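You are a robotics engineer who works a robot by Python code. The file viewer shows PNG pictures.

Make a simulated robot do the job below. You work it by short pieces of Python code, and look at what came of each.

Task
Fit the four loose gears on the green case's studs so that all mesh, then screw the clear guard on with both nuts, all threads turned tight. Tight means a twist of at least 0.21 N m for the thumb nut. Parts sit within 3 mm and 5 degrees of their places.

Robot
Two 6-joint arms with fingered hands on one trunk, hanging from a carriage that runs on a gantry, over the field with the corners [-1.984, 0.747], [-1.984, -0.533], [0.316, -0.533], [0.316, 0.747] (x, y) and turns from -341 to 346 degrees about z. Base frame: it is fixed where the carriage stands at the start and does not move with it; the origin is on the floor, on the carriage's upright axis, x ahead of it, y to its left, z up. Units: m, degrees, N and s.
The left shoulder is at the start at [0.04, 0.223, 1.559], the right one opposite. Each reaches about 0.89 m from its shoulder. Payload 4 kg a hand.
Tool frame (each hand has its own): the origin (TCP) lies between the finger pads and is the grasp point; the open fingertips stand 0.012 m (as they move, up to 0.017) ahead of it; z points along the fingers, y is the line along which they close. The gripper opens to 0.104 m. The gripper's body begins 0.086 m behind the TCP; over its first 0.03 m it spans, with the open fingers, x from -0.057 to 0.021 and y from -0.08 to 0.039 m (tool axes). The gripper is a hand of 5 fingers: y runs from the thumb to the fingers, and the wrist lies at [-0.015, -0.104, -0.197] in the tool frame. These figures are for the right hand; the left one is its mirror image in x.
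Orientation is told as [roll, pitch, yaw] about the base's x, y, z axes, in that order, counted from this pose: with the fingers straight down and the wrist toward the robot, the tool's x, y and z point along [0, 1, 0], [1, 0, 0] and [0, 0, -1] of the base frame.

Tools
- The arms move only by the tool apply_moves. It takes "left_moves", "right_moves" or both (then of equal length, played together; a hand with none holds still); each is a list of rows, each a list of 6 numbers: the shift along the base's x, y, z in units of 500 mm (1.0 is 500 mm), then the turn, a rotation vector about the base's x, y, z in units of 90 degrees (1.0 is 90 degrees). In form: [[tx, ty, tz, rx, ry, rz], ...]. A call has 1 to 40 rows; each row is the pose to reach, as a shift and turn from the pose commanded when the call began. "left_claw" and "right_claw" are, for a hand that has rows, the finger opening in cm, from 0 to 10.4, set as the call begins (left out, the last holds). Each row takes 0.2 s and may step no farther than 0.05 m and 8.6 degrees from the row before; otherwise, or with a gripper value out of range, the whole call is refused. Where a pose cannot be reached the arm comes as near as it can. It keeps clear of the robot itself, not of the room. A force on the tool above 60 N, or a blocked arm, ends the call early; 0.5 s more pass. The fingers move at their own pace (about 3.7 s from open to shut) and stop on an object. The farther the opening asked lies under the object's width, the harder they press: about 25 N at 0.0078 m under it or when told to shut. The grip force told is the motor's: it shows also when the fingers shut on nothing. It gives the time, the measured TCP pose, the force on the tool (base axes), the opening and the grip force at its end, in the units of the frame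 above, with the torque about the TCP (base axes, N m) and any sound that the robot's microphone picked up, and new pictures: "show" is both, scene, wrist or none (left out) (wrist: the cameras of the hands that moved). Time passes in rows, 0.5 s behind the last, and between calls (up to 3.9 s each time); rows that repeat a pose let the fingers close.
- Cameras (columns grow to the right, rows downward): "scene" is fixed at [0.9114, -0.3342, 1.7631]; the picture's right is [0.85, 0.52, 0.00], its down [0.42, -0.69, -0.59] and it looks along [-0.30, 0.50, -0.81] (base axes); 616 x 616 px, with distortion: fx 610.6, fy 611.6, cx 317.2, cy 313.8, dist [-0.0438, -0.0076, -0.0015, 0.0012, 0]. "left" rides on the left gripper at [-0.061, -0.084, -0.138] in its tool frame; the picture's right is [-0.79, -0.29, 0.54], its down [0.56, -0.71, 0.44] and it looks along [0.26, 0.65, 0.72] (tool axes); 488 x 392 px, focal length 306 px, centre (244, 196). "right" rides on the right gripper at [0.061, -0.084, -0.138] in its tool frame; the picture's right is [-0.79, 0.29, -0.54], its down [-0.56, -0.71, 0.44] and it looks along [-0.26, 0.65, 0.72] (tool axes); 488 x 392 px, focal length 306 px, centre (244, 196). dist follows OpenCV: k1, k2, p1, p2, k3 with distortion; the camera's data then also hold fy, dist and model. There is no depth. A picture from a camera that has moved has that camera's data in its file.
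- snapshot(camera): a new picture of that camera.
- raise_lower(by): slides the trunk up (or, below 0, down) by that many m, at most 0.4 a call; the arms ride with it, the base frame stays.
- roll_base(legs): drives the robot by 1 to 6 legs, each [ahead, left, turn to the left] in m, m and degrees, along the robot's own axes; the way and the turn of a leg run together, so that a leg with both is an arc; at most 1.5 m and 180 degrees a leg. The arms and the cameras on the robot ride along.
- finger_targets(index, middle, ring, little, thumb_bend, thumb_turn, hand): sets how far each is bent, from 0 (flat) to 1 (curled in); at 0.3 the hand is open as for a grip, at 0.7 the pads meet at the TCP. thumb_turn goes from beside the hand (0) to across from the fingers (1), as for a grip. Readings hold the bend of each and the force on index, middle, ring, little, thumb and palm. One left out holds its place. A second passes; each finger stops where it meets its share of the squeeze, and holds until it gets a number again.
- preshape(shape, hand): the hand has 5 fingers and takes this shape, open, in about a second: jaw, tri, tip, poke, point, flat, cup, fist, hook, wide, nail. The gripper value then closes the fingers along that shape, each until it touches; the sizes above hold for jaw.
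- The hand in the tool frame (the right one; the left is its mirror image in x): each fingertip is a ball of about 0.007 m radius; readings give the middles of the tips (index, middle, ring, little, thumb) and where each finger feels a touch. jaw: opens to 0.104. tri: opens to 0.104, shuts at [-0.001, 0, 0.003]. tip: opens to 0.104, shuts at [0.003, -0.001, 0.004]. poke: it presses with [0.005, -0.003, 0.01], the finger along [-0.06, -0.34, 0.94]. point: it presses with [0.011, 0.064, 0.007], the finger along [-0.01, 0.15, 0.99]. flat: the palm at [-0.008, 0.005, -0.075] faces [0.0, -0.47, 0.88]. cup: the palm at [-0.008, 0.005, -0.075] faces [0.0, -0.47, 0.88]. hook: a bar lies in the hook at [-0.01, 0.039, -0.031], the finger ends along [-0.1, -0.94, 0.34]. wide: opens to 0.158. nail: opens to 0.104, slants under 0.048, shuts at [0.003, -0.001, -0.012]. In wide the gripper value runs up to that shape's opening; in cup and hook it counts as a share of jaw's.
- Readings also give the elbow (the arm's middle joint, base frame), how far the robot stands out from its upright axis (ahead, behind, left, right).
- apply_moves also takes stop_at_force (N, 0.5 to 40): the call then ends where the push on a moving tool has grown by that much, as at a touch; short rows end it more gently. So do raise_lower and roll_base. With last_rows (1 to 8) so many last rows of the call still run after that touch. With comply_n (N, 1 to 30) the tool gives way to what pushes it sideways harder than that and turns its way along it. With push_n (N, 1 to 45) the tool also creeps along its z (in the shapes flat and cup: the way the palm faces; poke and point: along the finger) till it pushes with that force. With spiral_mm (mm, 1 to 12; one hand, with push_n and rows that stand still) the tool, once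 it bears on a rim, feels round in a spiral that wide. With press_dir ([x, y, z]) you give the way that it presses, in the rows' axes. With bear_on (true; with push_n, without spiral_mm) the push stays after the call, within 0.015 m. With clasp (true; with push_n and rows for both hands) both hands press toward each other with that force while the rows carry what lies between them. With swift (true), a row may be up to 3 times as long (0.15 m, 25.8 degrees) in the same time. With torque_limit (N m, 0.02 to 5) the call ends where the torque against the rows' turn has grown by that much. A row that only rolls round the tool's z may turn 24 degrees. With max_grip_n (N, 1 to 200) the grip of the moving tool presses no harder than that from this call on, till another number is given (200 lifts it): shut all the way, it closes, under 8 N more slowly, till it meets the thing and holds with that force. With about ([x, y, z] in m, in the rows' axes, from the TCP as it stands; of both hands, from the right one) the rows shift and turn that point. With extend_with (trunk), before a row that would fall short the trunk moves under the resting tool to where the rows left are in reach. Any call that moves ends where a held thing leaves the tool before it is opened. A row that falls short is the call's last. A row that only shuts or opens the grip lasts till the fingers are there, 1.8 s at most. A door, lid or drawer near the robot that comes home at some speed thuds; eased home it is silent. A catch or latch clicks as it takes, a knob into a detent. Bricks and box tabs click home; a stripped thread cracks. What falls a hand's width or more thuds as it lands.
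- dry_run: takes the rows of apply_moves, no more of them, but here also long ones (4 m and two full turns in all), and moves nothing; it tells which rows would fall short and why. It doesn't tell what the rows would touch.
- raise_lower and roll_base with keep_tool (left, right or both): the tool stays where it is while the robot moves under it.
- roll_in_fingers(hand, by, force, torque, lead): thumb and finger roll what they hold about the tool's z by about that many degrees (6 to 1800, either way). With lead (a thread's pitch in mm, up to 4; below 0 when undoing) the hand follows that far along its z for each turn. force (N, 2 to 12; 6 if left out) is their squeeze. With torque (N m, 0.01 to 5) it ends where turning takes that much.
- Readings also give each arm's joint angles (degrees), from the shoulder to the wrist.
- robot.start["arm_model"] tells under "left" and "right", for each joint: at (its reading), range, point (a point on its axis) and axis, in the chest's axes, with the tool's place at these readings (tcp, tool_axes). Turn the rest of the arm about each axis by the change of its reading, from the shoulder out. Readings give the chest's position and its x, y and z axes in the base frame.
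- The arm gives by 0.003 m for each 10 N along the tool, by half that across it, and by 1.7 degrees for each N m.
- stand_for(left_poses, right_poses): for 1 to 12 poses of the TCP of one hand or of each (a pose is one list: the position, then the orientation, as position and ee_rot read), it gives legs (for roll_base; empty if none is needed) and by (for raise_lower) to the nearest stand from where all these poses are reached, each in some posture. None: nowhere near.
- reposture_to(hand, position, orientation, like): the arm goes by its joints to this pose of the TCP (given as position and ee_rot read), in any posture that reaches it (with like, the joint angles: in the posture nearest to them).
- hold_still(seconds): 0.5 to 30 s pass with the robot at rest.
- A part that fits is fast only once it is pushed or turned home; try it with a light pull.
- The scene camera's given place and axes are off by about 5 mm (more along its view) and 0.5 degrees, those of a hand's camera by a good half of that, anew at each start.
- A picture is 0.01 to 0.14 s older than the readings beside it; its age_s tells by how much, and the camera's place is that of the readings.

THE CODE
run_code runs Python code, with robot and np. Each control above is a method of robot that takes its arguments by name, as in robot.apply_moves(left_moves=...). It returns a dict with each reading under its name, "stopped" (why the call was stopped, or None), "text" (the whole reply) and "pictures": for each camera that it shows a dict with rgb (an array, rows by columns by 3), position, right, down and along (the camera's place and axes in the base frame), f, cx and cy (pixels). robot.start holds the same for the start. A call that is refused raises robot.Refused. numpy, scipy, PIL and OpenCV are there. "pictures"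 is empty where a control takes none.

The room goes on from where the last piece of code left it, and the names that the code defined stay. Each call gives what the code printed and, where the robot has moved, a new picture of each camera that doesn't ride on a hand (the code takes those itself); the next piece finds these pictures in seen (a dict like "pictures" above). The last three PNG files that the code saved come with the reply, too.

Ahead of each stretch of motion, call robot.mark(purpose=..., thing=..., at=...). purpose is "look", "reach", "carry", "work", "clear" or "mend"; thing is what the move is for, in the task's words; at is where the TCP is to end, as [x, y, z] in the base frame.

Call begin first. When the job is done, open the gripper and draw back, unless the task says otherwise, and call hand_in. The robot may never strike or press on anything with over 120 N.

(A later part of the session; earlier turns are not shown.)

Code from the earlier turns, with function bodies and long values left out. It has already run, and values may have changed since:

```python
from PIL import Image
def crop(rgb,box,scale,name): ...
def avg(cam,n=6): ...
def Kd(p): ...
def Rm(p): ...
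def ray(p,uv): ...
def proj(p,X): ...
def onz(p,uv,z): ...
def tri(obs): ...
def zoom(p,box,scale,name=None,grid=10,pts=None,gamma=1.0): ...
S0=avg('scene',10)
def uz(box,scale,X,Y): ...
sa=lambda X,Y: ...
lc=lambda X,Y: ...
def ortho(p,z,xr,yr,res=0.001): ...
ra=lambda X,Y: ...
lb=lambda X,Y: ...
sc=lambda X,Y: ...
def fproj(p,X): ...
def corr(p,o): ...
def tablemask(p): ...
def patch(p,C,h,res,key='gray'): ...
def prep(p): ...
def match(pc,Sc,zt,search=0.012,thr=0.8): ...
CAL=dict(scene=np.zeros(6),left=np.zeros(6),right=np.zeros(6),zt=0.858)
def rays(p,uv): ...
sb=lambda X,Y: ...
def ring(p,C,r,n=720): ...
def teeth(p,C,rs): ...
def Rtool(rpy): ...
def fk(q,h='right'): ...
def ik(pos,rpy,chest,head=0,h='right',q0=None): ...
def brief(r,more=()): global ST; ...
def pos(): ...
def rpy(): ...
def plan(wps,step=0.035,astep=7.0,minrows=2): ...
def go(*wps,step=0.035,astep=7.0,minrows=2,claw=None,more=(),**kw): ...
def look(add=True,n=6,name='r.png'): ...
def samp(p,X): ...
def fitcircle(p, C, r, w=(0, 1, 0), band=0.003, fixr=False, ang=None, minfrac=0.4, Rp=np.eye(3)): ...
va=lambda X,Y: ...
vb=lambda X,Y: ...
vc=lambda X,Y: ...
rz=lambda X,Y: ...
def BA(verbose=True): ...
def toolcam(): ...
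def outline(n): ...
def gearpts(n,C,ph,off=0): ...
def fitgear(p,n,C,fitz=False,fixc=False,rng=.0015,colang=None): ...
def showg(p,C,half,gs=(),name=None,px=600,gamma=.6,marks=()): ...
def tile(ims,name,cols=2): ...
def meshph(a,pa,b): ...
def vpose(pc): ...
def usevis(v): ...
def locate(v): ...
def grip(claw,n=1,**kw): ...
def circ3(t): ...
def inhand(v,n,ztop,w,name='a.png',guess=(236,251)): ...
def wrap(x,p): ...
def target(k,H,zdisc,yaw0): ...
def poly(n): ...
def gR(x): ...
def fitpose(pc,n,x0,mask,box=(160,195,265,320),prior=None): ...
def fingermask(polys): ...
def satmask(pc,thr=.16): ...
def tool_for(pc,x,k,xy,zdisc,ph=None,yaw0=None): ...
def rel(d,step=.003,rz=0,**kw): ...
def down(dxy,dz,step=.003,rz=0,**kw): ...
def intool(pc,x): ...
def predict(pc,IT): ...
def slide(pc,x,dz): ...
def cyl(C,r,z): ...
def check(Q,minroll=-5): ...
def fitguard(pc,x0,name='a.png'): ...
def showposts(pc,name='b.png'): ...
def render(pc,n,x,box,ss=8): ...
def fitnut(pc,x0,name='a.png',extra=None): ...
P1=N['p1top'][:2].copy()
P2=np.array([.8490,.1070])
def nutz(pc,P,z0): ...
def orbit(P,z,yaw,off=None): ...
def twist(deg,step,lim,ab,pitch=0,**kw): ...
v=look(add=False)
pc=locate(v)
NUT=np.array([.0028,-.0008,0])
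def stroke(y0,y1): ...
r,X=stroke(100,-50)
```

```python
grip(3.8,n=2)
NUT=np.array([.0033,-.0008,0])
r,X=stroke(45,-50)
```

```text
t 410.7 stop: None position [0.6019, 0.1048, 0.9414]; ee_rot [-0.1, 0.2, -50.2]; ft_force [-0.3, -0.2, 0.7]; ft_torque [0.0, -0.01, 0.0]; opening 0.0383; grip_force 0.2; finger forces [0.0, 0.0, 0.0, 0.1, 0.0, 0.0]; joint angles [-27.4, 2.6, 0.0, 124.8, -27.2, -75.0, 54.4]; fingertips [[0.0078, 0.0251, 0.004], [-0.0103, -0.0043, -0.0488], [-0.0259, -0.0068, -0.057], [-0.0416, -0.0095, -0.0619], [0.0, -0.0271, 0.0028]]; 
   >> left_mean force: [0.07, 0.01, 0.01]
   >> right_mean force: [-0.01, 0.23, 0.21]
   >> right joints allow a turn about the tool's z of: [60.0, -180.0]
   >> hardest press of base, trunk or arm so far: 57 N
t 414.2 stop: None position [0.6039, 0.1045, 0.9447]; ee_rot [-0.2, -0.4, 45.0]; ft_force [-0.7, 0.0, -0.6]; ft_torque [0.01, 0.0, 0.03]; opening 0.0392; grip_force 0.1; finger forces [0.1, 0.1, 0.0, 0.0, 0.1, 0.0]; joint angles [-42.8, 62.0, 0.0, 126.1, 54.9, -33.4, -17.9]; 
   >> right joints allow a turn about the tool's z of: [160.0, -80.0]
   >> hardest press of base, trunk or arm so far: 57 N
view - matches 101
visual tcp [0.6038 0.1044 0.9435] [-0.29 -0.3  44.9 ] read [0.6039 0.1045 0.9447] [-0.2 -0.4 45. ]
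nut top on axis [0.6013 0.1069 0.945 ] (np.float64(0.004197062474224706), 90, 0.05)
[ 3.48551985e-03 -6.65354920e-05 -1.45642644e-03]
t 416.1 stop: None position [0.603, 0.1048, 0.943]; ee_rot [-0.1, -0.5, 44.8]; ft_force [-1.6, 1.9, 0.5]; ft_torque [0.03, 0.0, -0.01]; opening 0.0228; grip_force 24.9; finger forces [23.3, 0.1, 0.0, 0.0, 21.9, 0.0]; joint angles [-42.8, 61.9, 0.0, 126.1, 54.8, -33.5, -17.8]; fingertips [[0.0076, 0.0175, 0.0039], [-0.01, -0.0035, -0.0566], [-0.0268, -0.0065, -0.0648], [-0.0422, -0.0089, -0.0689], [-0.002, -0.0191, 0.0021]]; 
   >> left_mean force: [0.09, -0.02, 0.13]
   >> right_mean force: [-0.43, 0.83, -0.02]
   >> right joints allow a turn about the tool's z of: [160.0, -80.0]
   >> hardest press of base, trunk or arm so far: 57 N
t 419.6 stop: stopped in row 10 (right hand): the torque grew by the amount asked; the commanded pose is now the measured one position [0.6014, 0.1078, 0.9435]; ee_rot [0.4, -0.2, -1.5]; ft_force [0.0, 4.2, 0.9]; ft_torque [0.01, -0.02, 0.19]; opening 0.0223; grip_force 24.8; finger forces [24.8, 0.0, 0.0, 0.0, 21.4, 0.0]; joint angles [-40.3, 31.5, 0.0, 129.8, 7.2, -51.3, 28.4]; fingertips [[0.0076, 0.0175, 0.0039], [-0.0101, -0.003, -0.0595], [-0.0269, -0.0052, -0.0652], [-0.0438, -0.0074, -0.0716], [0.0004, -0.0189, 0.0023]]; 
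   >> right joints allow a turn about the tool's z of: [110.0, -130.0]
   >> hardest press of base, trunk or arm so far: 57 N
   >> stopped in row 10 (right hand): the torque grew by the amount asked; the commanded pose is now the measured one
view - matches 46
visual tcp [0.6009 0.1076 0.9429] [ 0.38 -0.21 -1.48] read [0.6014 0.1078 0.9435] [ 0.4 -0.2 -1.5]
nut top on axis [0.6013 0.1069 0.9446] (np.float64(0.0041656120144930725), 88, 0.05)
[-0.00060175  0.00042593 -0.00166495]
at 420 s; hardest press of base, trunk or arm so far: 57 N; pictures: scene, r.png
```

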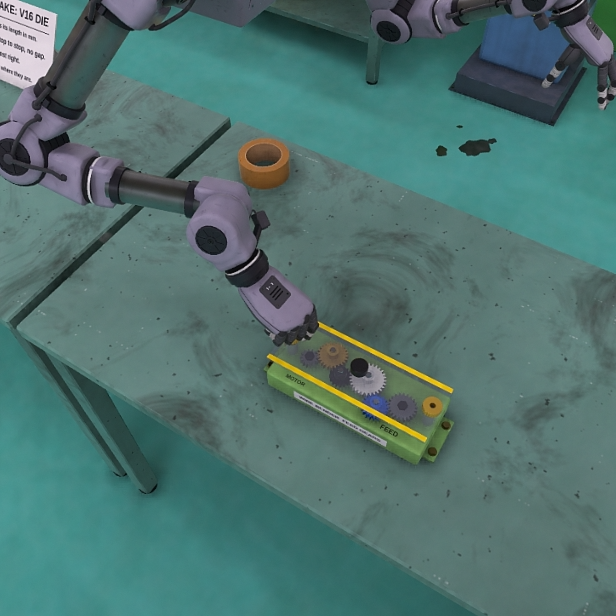

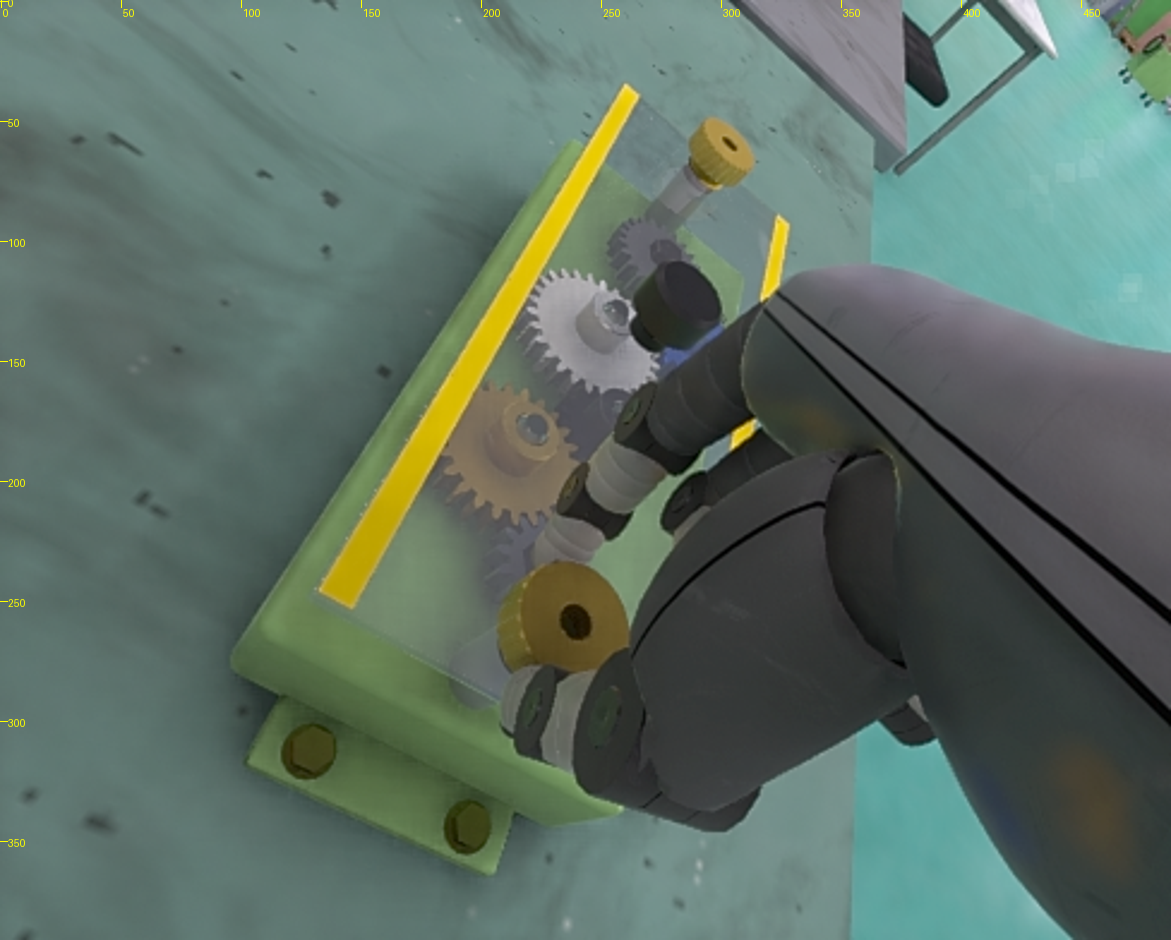

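```python
rows=[[0,-.0012*min(1,i/4)/.5,0,0,0,-1.5*i/90] for i in range(1,15)]
r=robot.apply_moves(right_moves=rows,torque_limit=0.16);brief(r,('fingertips',))
```

```text
t 424.2 stop: stopped in row 11 (right hand): the torque grew by the amount asked; the commanded pose is now the measured one position [0.6023, 0.1084, 0.9434]; ee_rot [0.8, -0.2, -15.6]; ft_force [0.0, 4.0, 0.7]; ft_torque [-0.02, -0.05, 0.27]; opening 0.0216; grip_force 25.6; finger forces [26.4, 0.1, 0.1, 0.1, 23.4, 0.1]; joint angles [-36.9, 21.0, 0.0, 129.6, -3.2, -58.7, 35.3]; fingertips [[0.0076, 0.0175, 0.0039], [-0.0101, -0.003, -0.0595], [-0.0269, -0.0052, -0.0652], [-0.0438, -0.0074, -0.0716], [-0.0009, -0.0187, 0.002]]; 
   >> right joints allow a turn about the tool's z of: [100.0, -140.0]
   >> hardest press of base, trunk or arm so far: 57 N
   >> stopped in row 11 (right hand): the torque grew by the amount asked; the commanded pose is now the measured one
at 424 s; hardest press of base, trunk or arm so far: 57 N; pictures: scene
```

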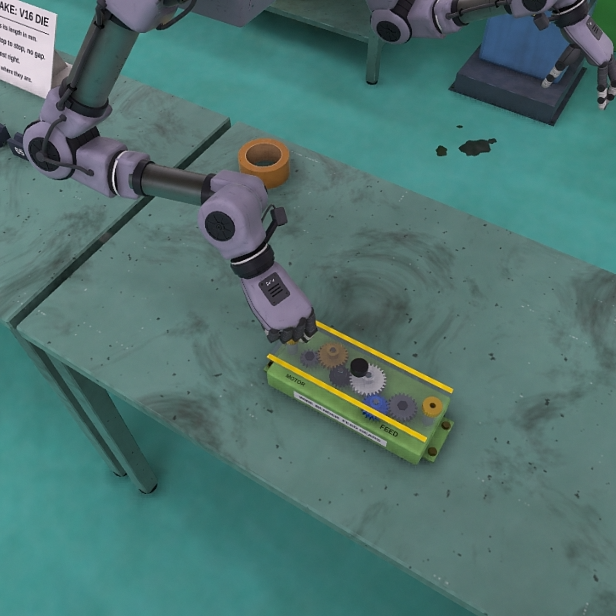

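```python
robot.mark(purpose='clear',thing='second thumb nut',at=[.65,-.01,1.05])
grip(4.4,n=2)
p0=pos()
wp=[[p0[0],p0[1],.975,-15],[.62,.07,1.025,-10],[.65,-.01,1.05,0]]
print(check(plan(wp)[1]).max(0).round(0),robot.dry_run(right_moves=plan(wp)[0])['text'])
go(*wp,step=.03,claw=6.0)
v=look(add=False);pc=locate(v)
xG=fitguard(pc,[724.7,107,929,0,0,0],None)
for P in(P1,P2):nutz(pc,P,.945)
S3=prep(avg('scene',8));zoom(S3,(250,300,470,475),5,'a.png',gamma=.85)
Image.fromarray(np.clip(np.abs(S3['rgbf']-S0['rgbf']).mean(2)*4,0,255).astype(np.uint8)).resize((924,924)).save('b.png')
```

```text
t 426.3 stop: None position [0.6017, 0.1087, 0.9445]; ee_rot [0.8, -0.2, -15.6]; ft_force [0.0, -0.3, 0.2]; ft_torque [0.01, -0.02, 0.02]; opening 0.0465; grip_force 0.1; finger forces [0.1, 0.0, 0.0, 0.1, 0.0, 0.0]; joint angles [-36.9, 21.0, 0.0, 129.7, -3.2, -58.7, 35.3]; fingertips [[0.0074, 0.0293, 0.0044], [-0.0103, -0.0038, -0.0465], [-0.0268, -0.007, -0.0558], [-0.0425, -0.0103, -0.0627], [0.0, -0.031, 0.0026]]; 
   >> left_mean force: [0.15, 0.01, 0.01]
   >> right_mean force: [0.42, 1.05, 0.26]
   >> right joints allow a turn about the tool's z of: [100.0, -140.0]
   >> hardest press of base, trunk or arm so far: 57 N
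Traceback (most recent call last):
  File "code68", line 6, in <module>
    print(check(plan(wp)[1]).max(0).round(0),robot.dry_run(right_moves=plan(wp)[0])['text'])
          ~~~~~^^^^^^^^^^^^^
  File "code39", line 11, in check
    assert e<1 and q[1]>minroll,('bad posture',w,q,e)
           ^^^^^^^^^^^^^^^^^^^^
AssertionError: ('bad posture', array([ 0.62395299,  0.06058636,  1.03034434,  0.        ,  0.        ,
       -8.80382401]), array([-48.13821826,  67.04506245,   0.        , 136.86770721,
         2.11215595, -57.19110913,  72.29123667]), np.float64(13.938953336252792))
at 426 s; hardest press of base, trunk or arm so far: 57 N; pictures: scene
```

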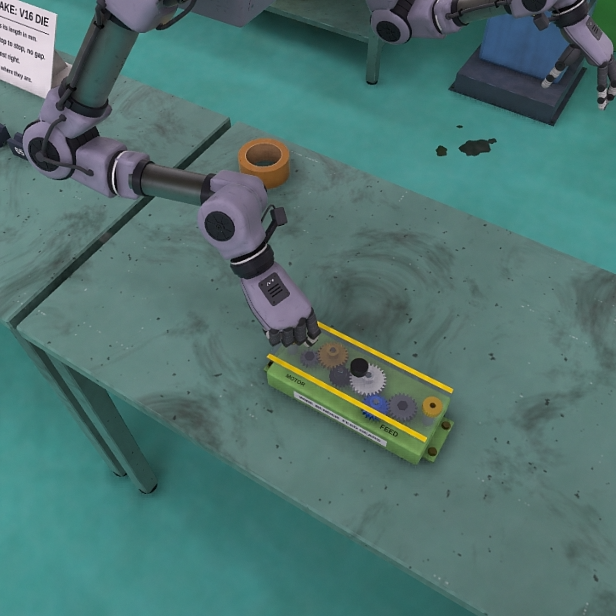

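```python
robot.mark(purpose='clear',thing='second thumb nut',at=[.602,.109,1.085])
r=robot.raise_lower(by=0.14);brief(r)
v=look(add=False);pc=locate(v)
xG=fitguard(pc,[724.7,107,929,0,0,0],None)
for P in(P1,P2):nutz(pc,P,.945)
S3=prep(avg('scene',8));zoom(S3,(250,300,470,475),5,'a.png',gamma=.85)
Image.fromarray(np.clip(np.abs(S3['rgbf']-S0['rgbf']).mean(2)*4,0,255).astype(np.uint8)).resize((924,924)).save('b.png')
```

```text
t 428.6 stop: None position [0.6011, 0.108, 1.0825]; ee_rot [0.8, -0.2, -15.6]; ft_force [-0.5, -0.2, 0.2]; ft_torque [-0.02, -0.03, 0.01]; opening 0.0465; grip_force 0.0; finger forces [0.0, 0.0, 0.1, 0.1, 0.0, 0.1]; joint angles [-36.9, 20.9, 0.0, 129.5, -3.2, -58.6, 35.3]; 
   >> hardest press of base, trunk or arm so far: 57 N
view - matches 82
visual tcp [0.601  0.1079 1.0824] [  0.65  -0.19 -15.57] read [0.6011 0.108  1.0825] [  0.8  -0.2 -15.6]
guard [733.14, 106.08, 922.41, -5.51, 0.44, -0.11] n 213 med 0.1 holes [608.9 106.4 923.3] [857.3 105.8 921.5]
nut top on axis [0.6012 0.1068 0.9445] (np.float64(0.004082283416322812), 90, 0.1)
nut top on axis [0.8491 0.1072 0.9452] (np.float64(0.004030992230470584), 57, 0.12)
at 429 s; hardest press of base, trunk or arm so far: 57 N; pictures: scene, r.png, a.png, b.png
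```

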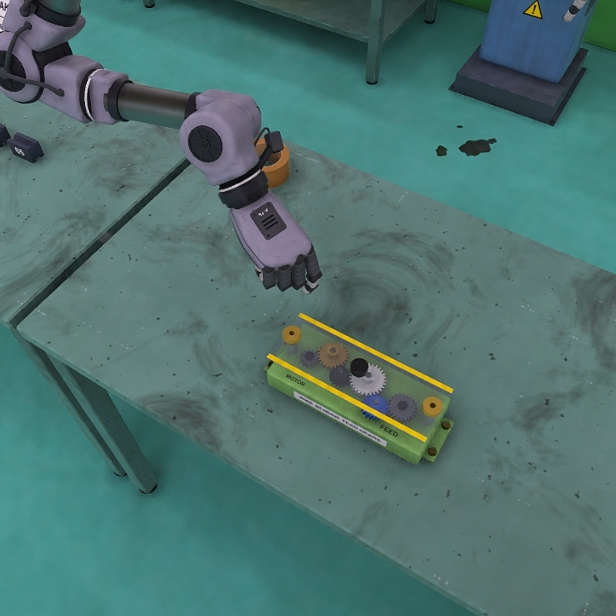

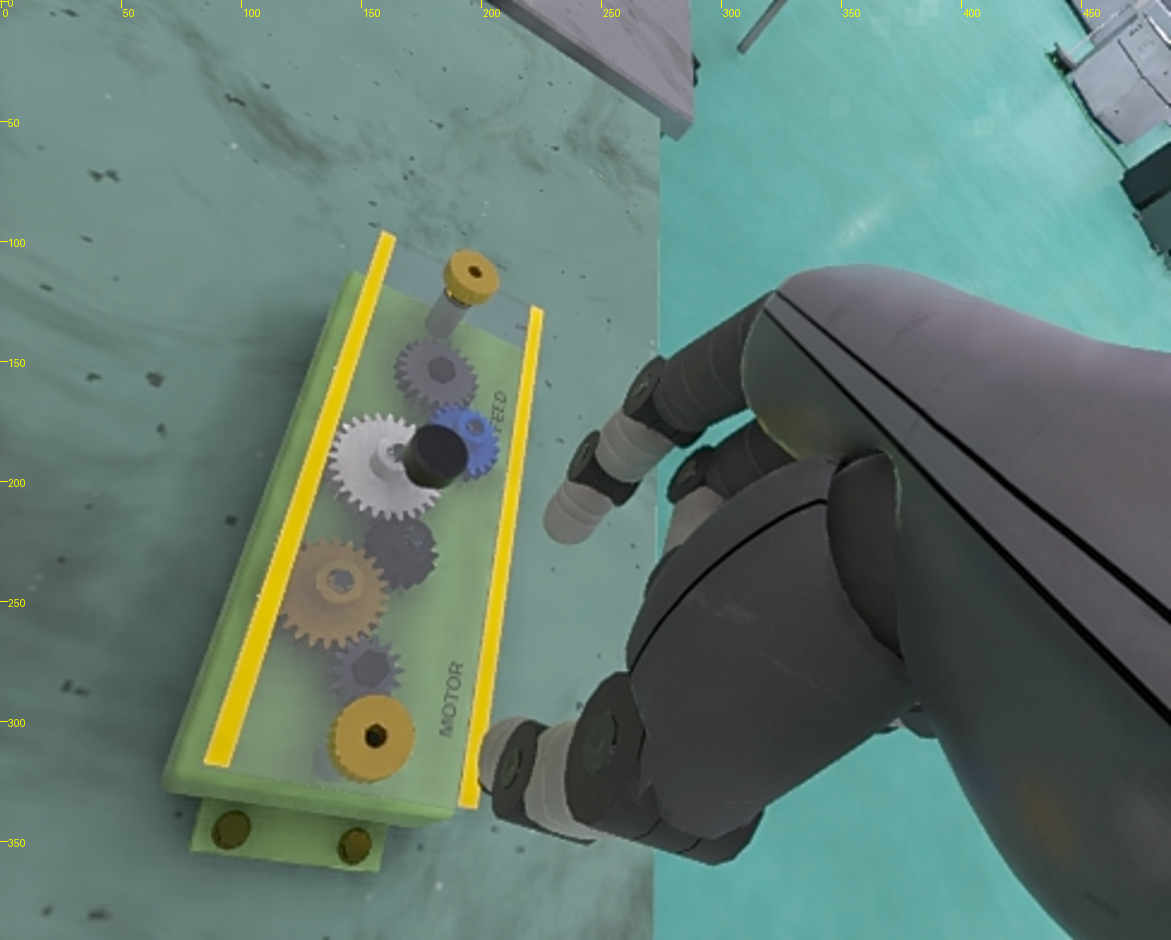

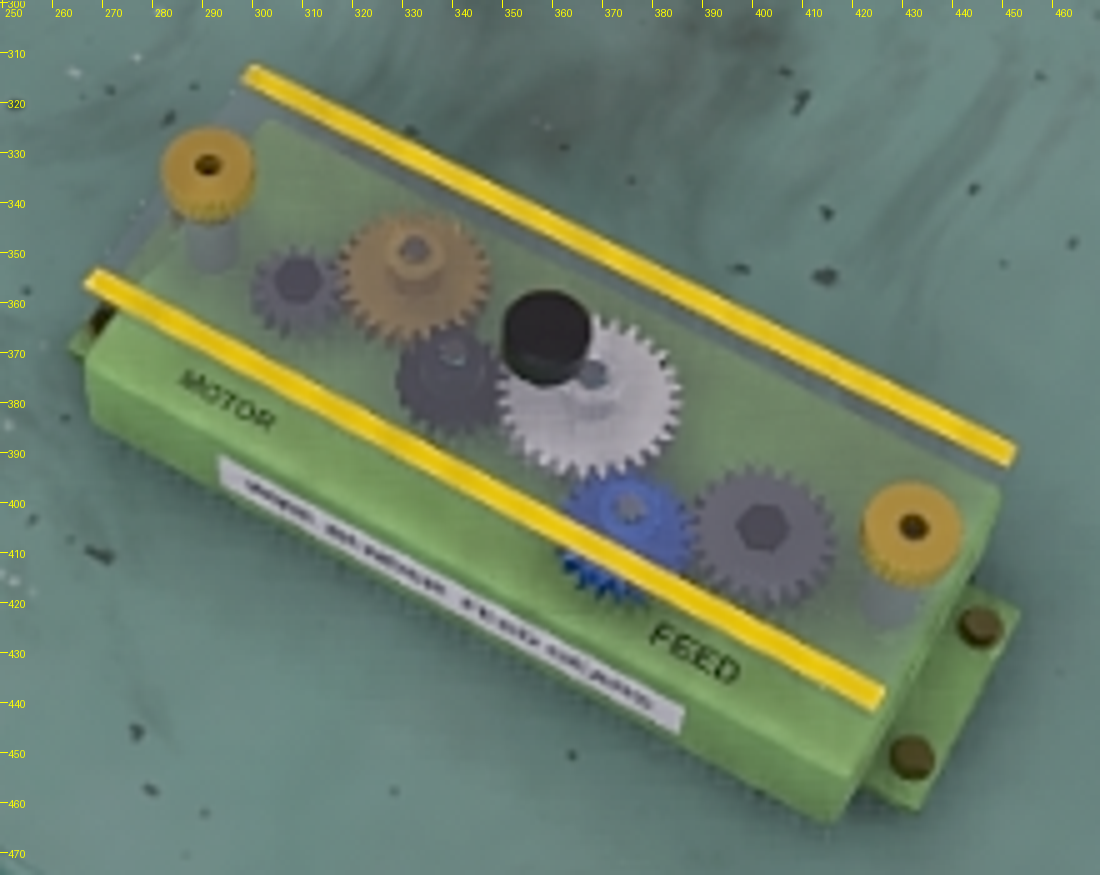

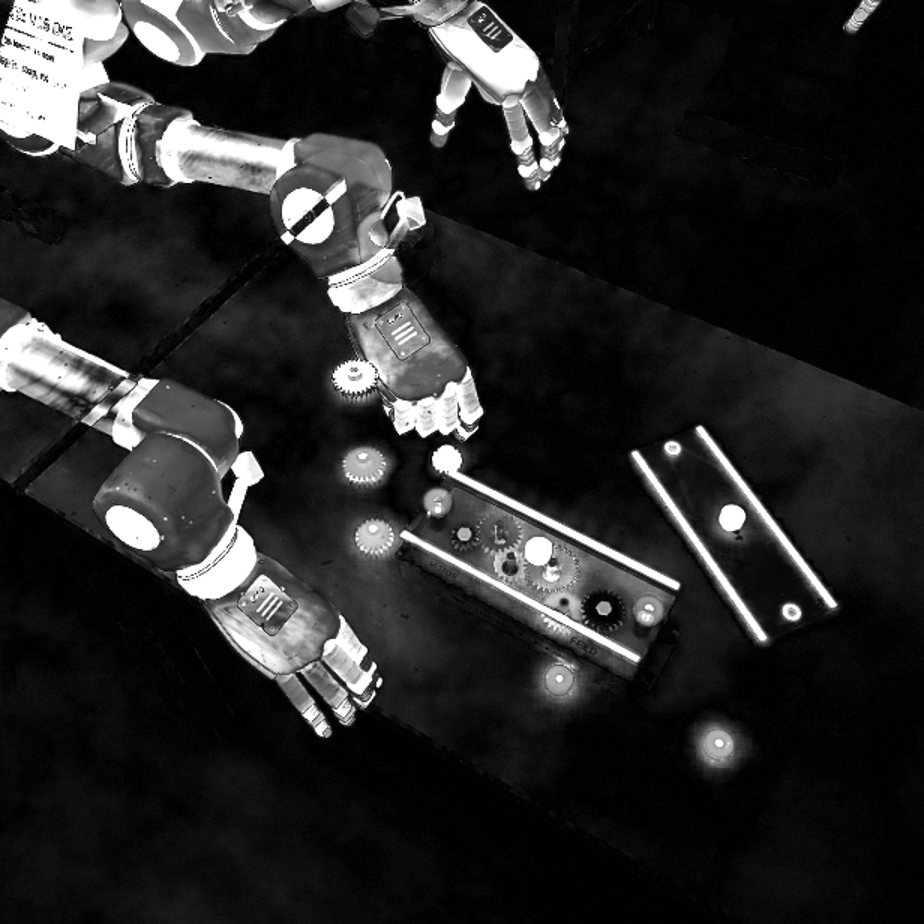

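```python
S3c=corr(S3,CAL['scene']);sd=lambda X,Y: uz((250,300),5,X,Y)
for a,b in(((246,73),(217,765)),((1013,456),(389,234)),((90,277),(468,807)),((882,699),(538,308))):
    X,e=tri([(S3c,sd(*a)),(pc,rz(*b))]);print(X.round(4),e)
```

```text
[0.5856 0.1539 0.9286] [0.3, 0.3]
[0.8636 0.1543 0.9292] [0.1, 0.1]
[0.5857 0.0602 0.9289] [0.1, 0.1]
[0.8637 0.0603 0.9294] [0.0, 0.0]
at 429 s; hardest press of base, trunk or arm so far: 57 N; pictures: none, as the robot has not moved
```

Request:
hand_in()

```text
Handed in.
```

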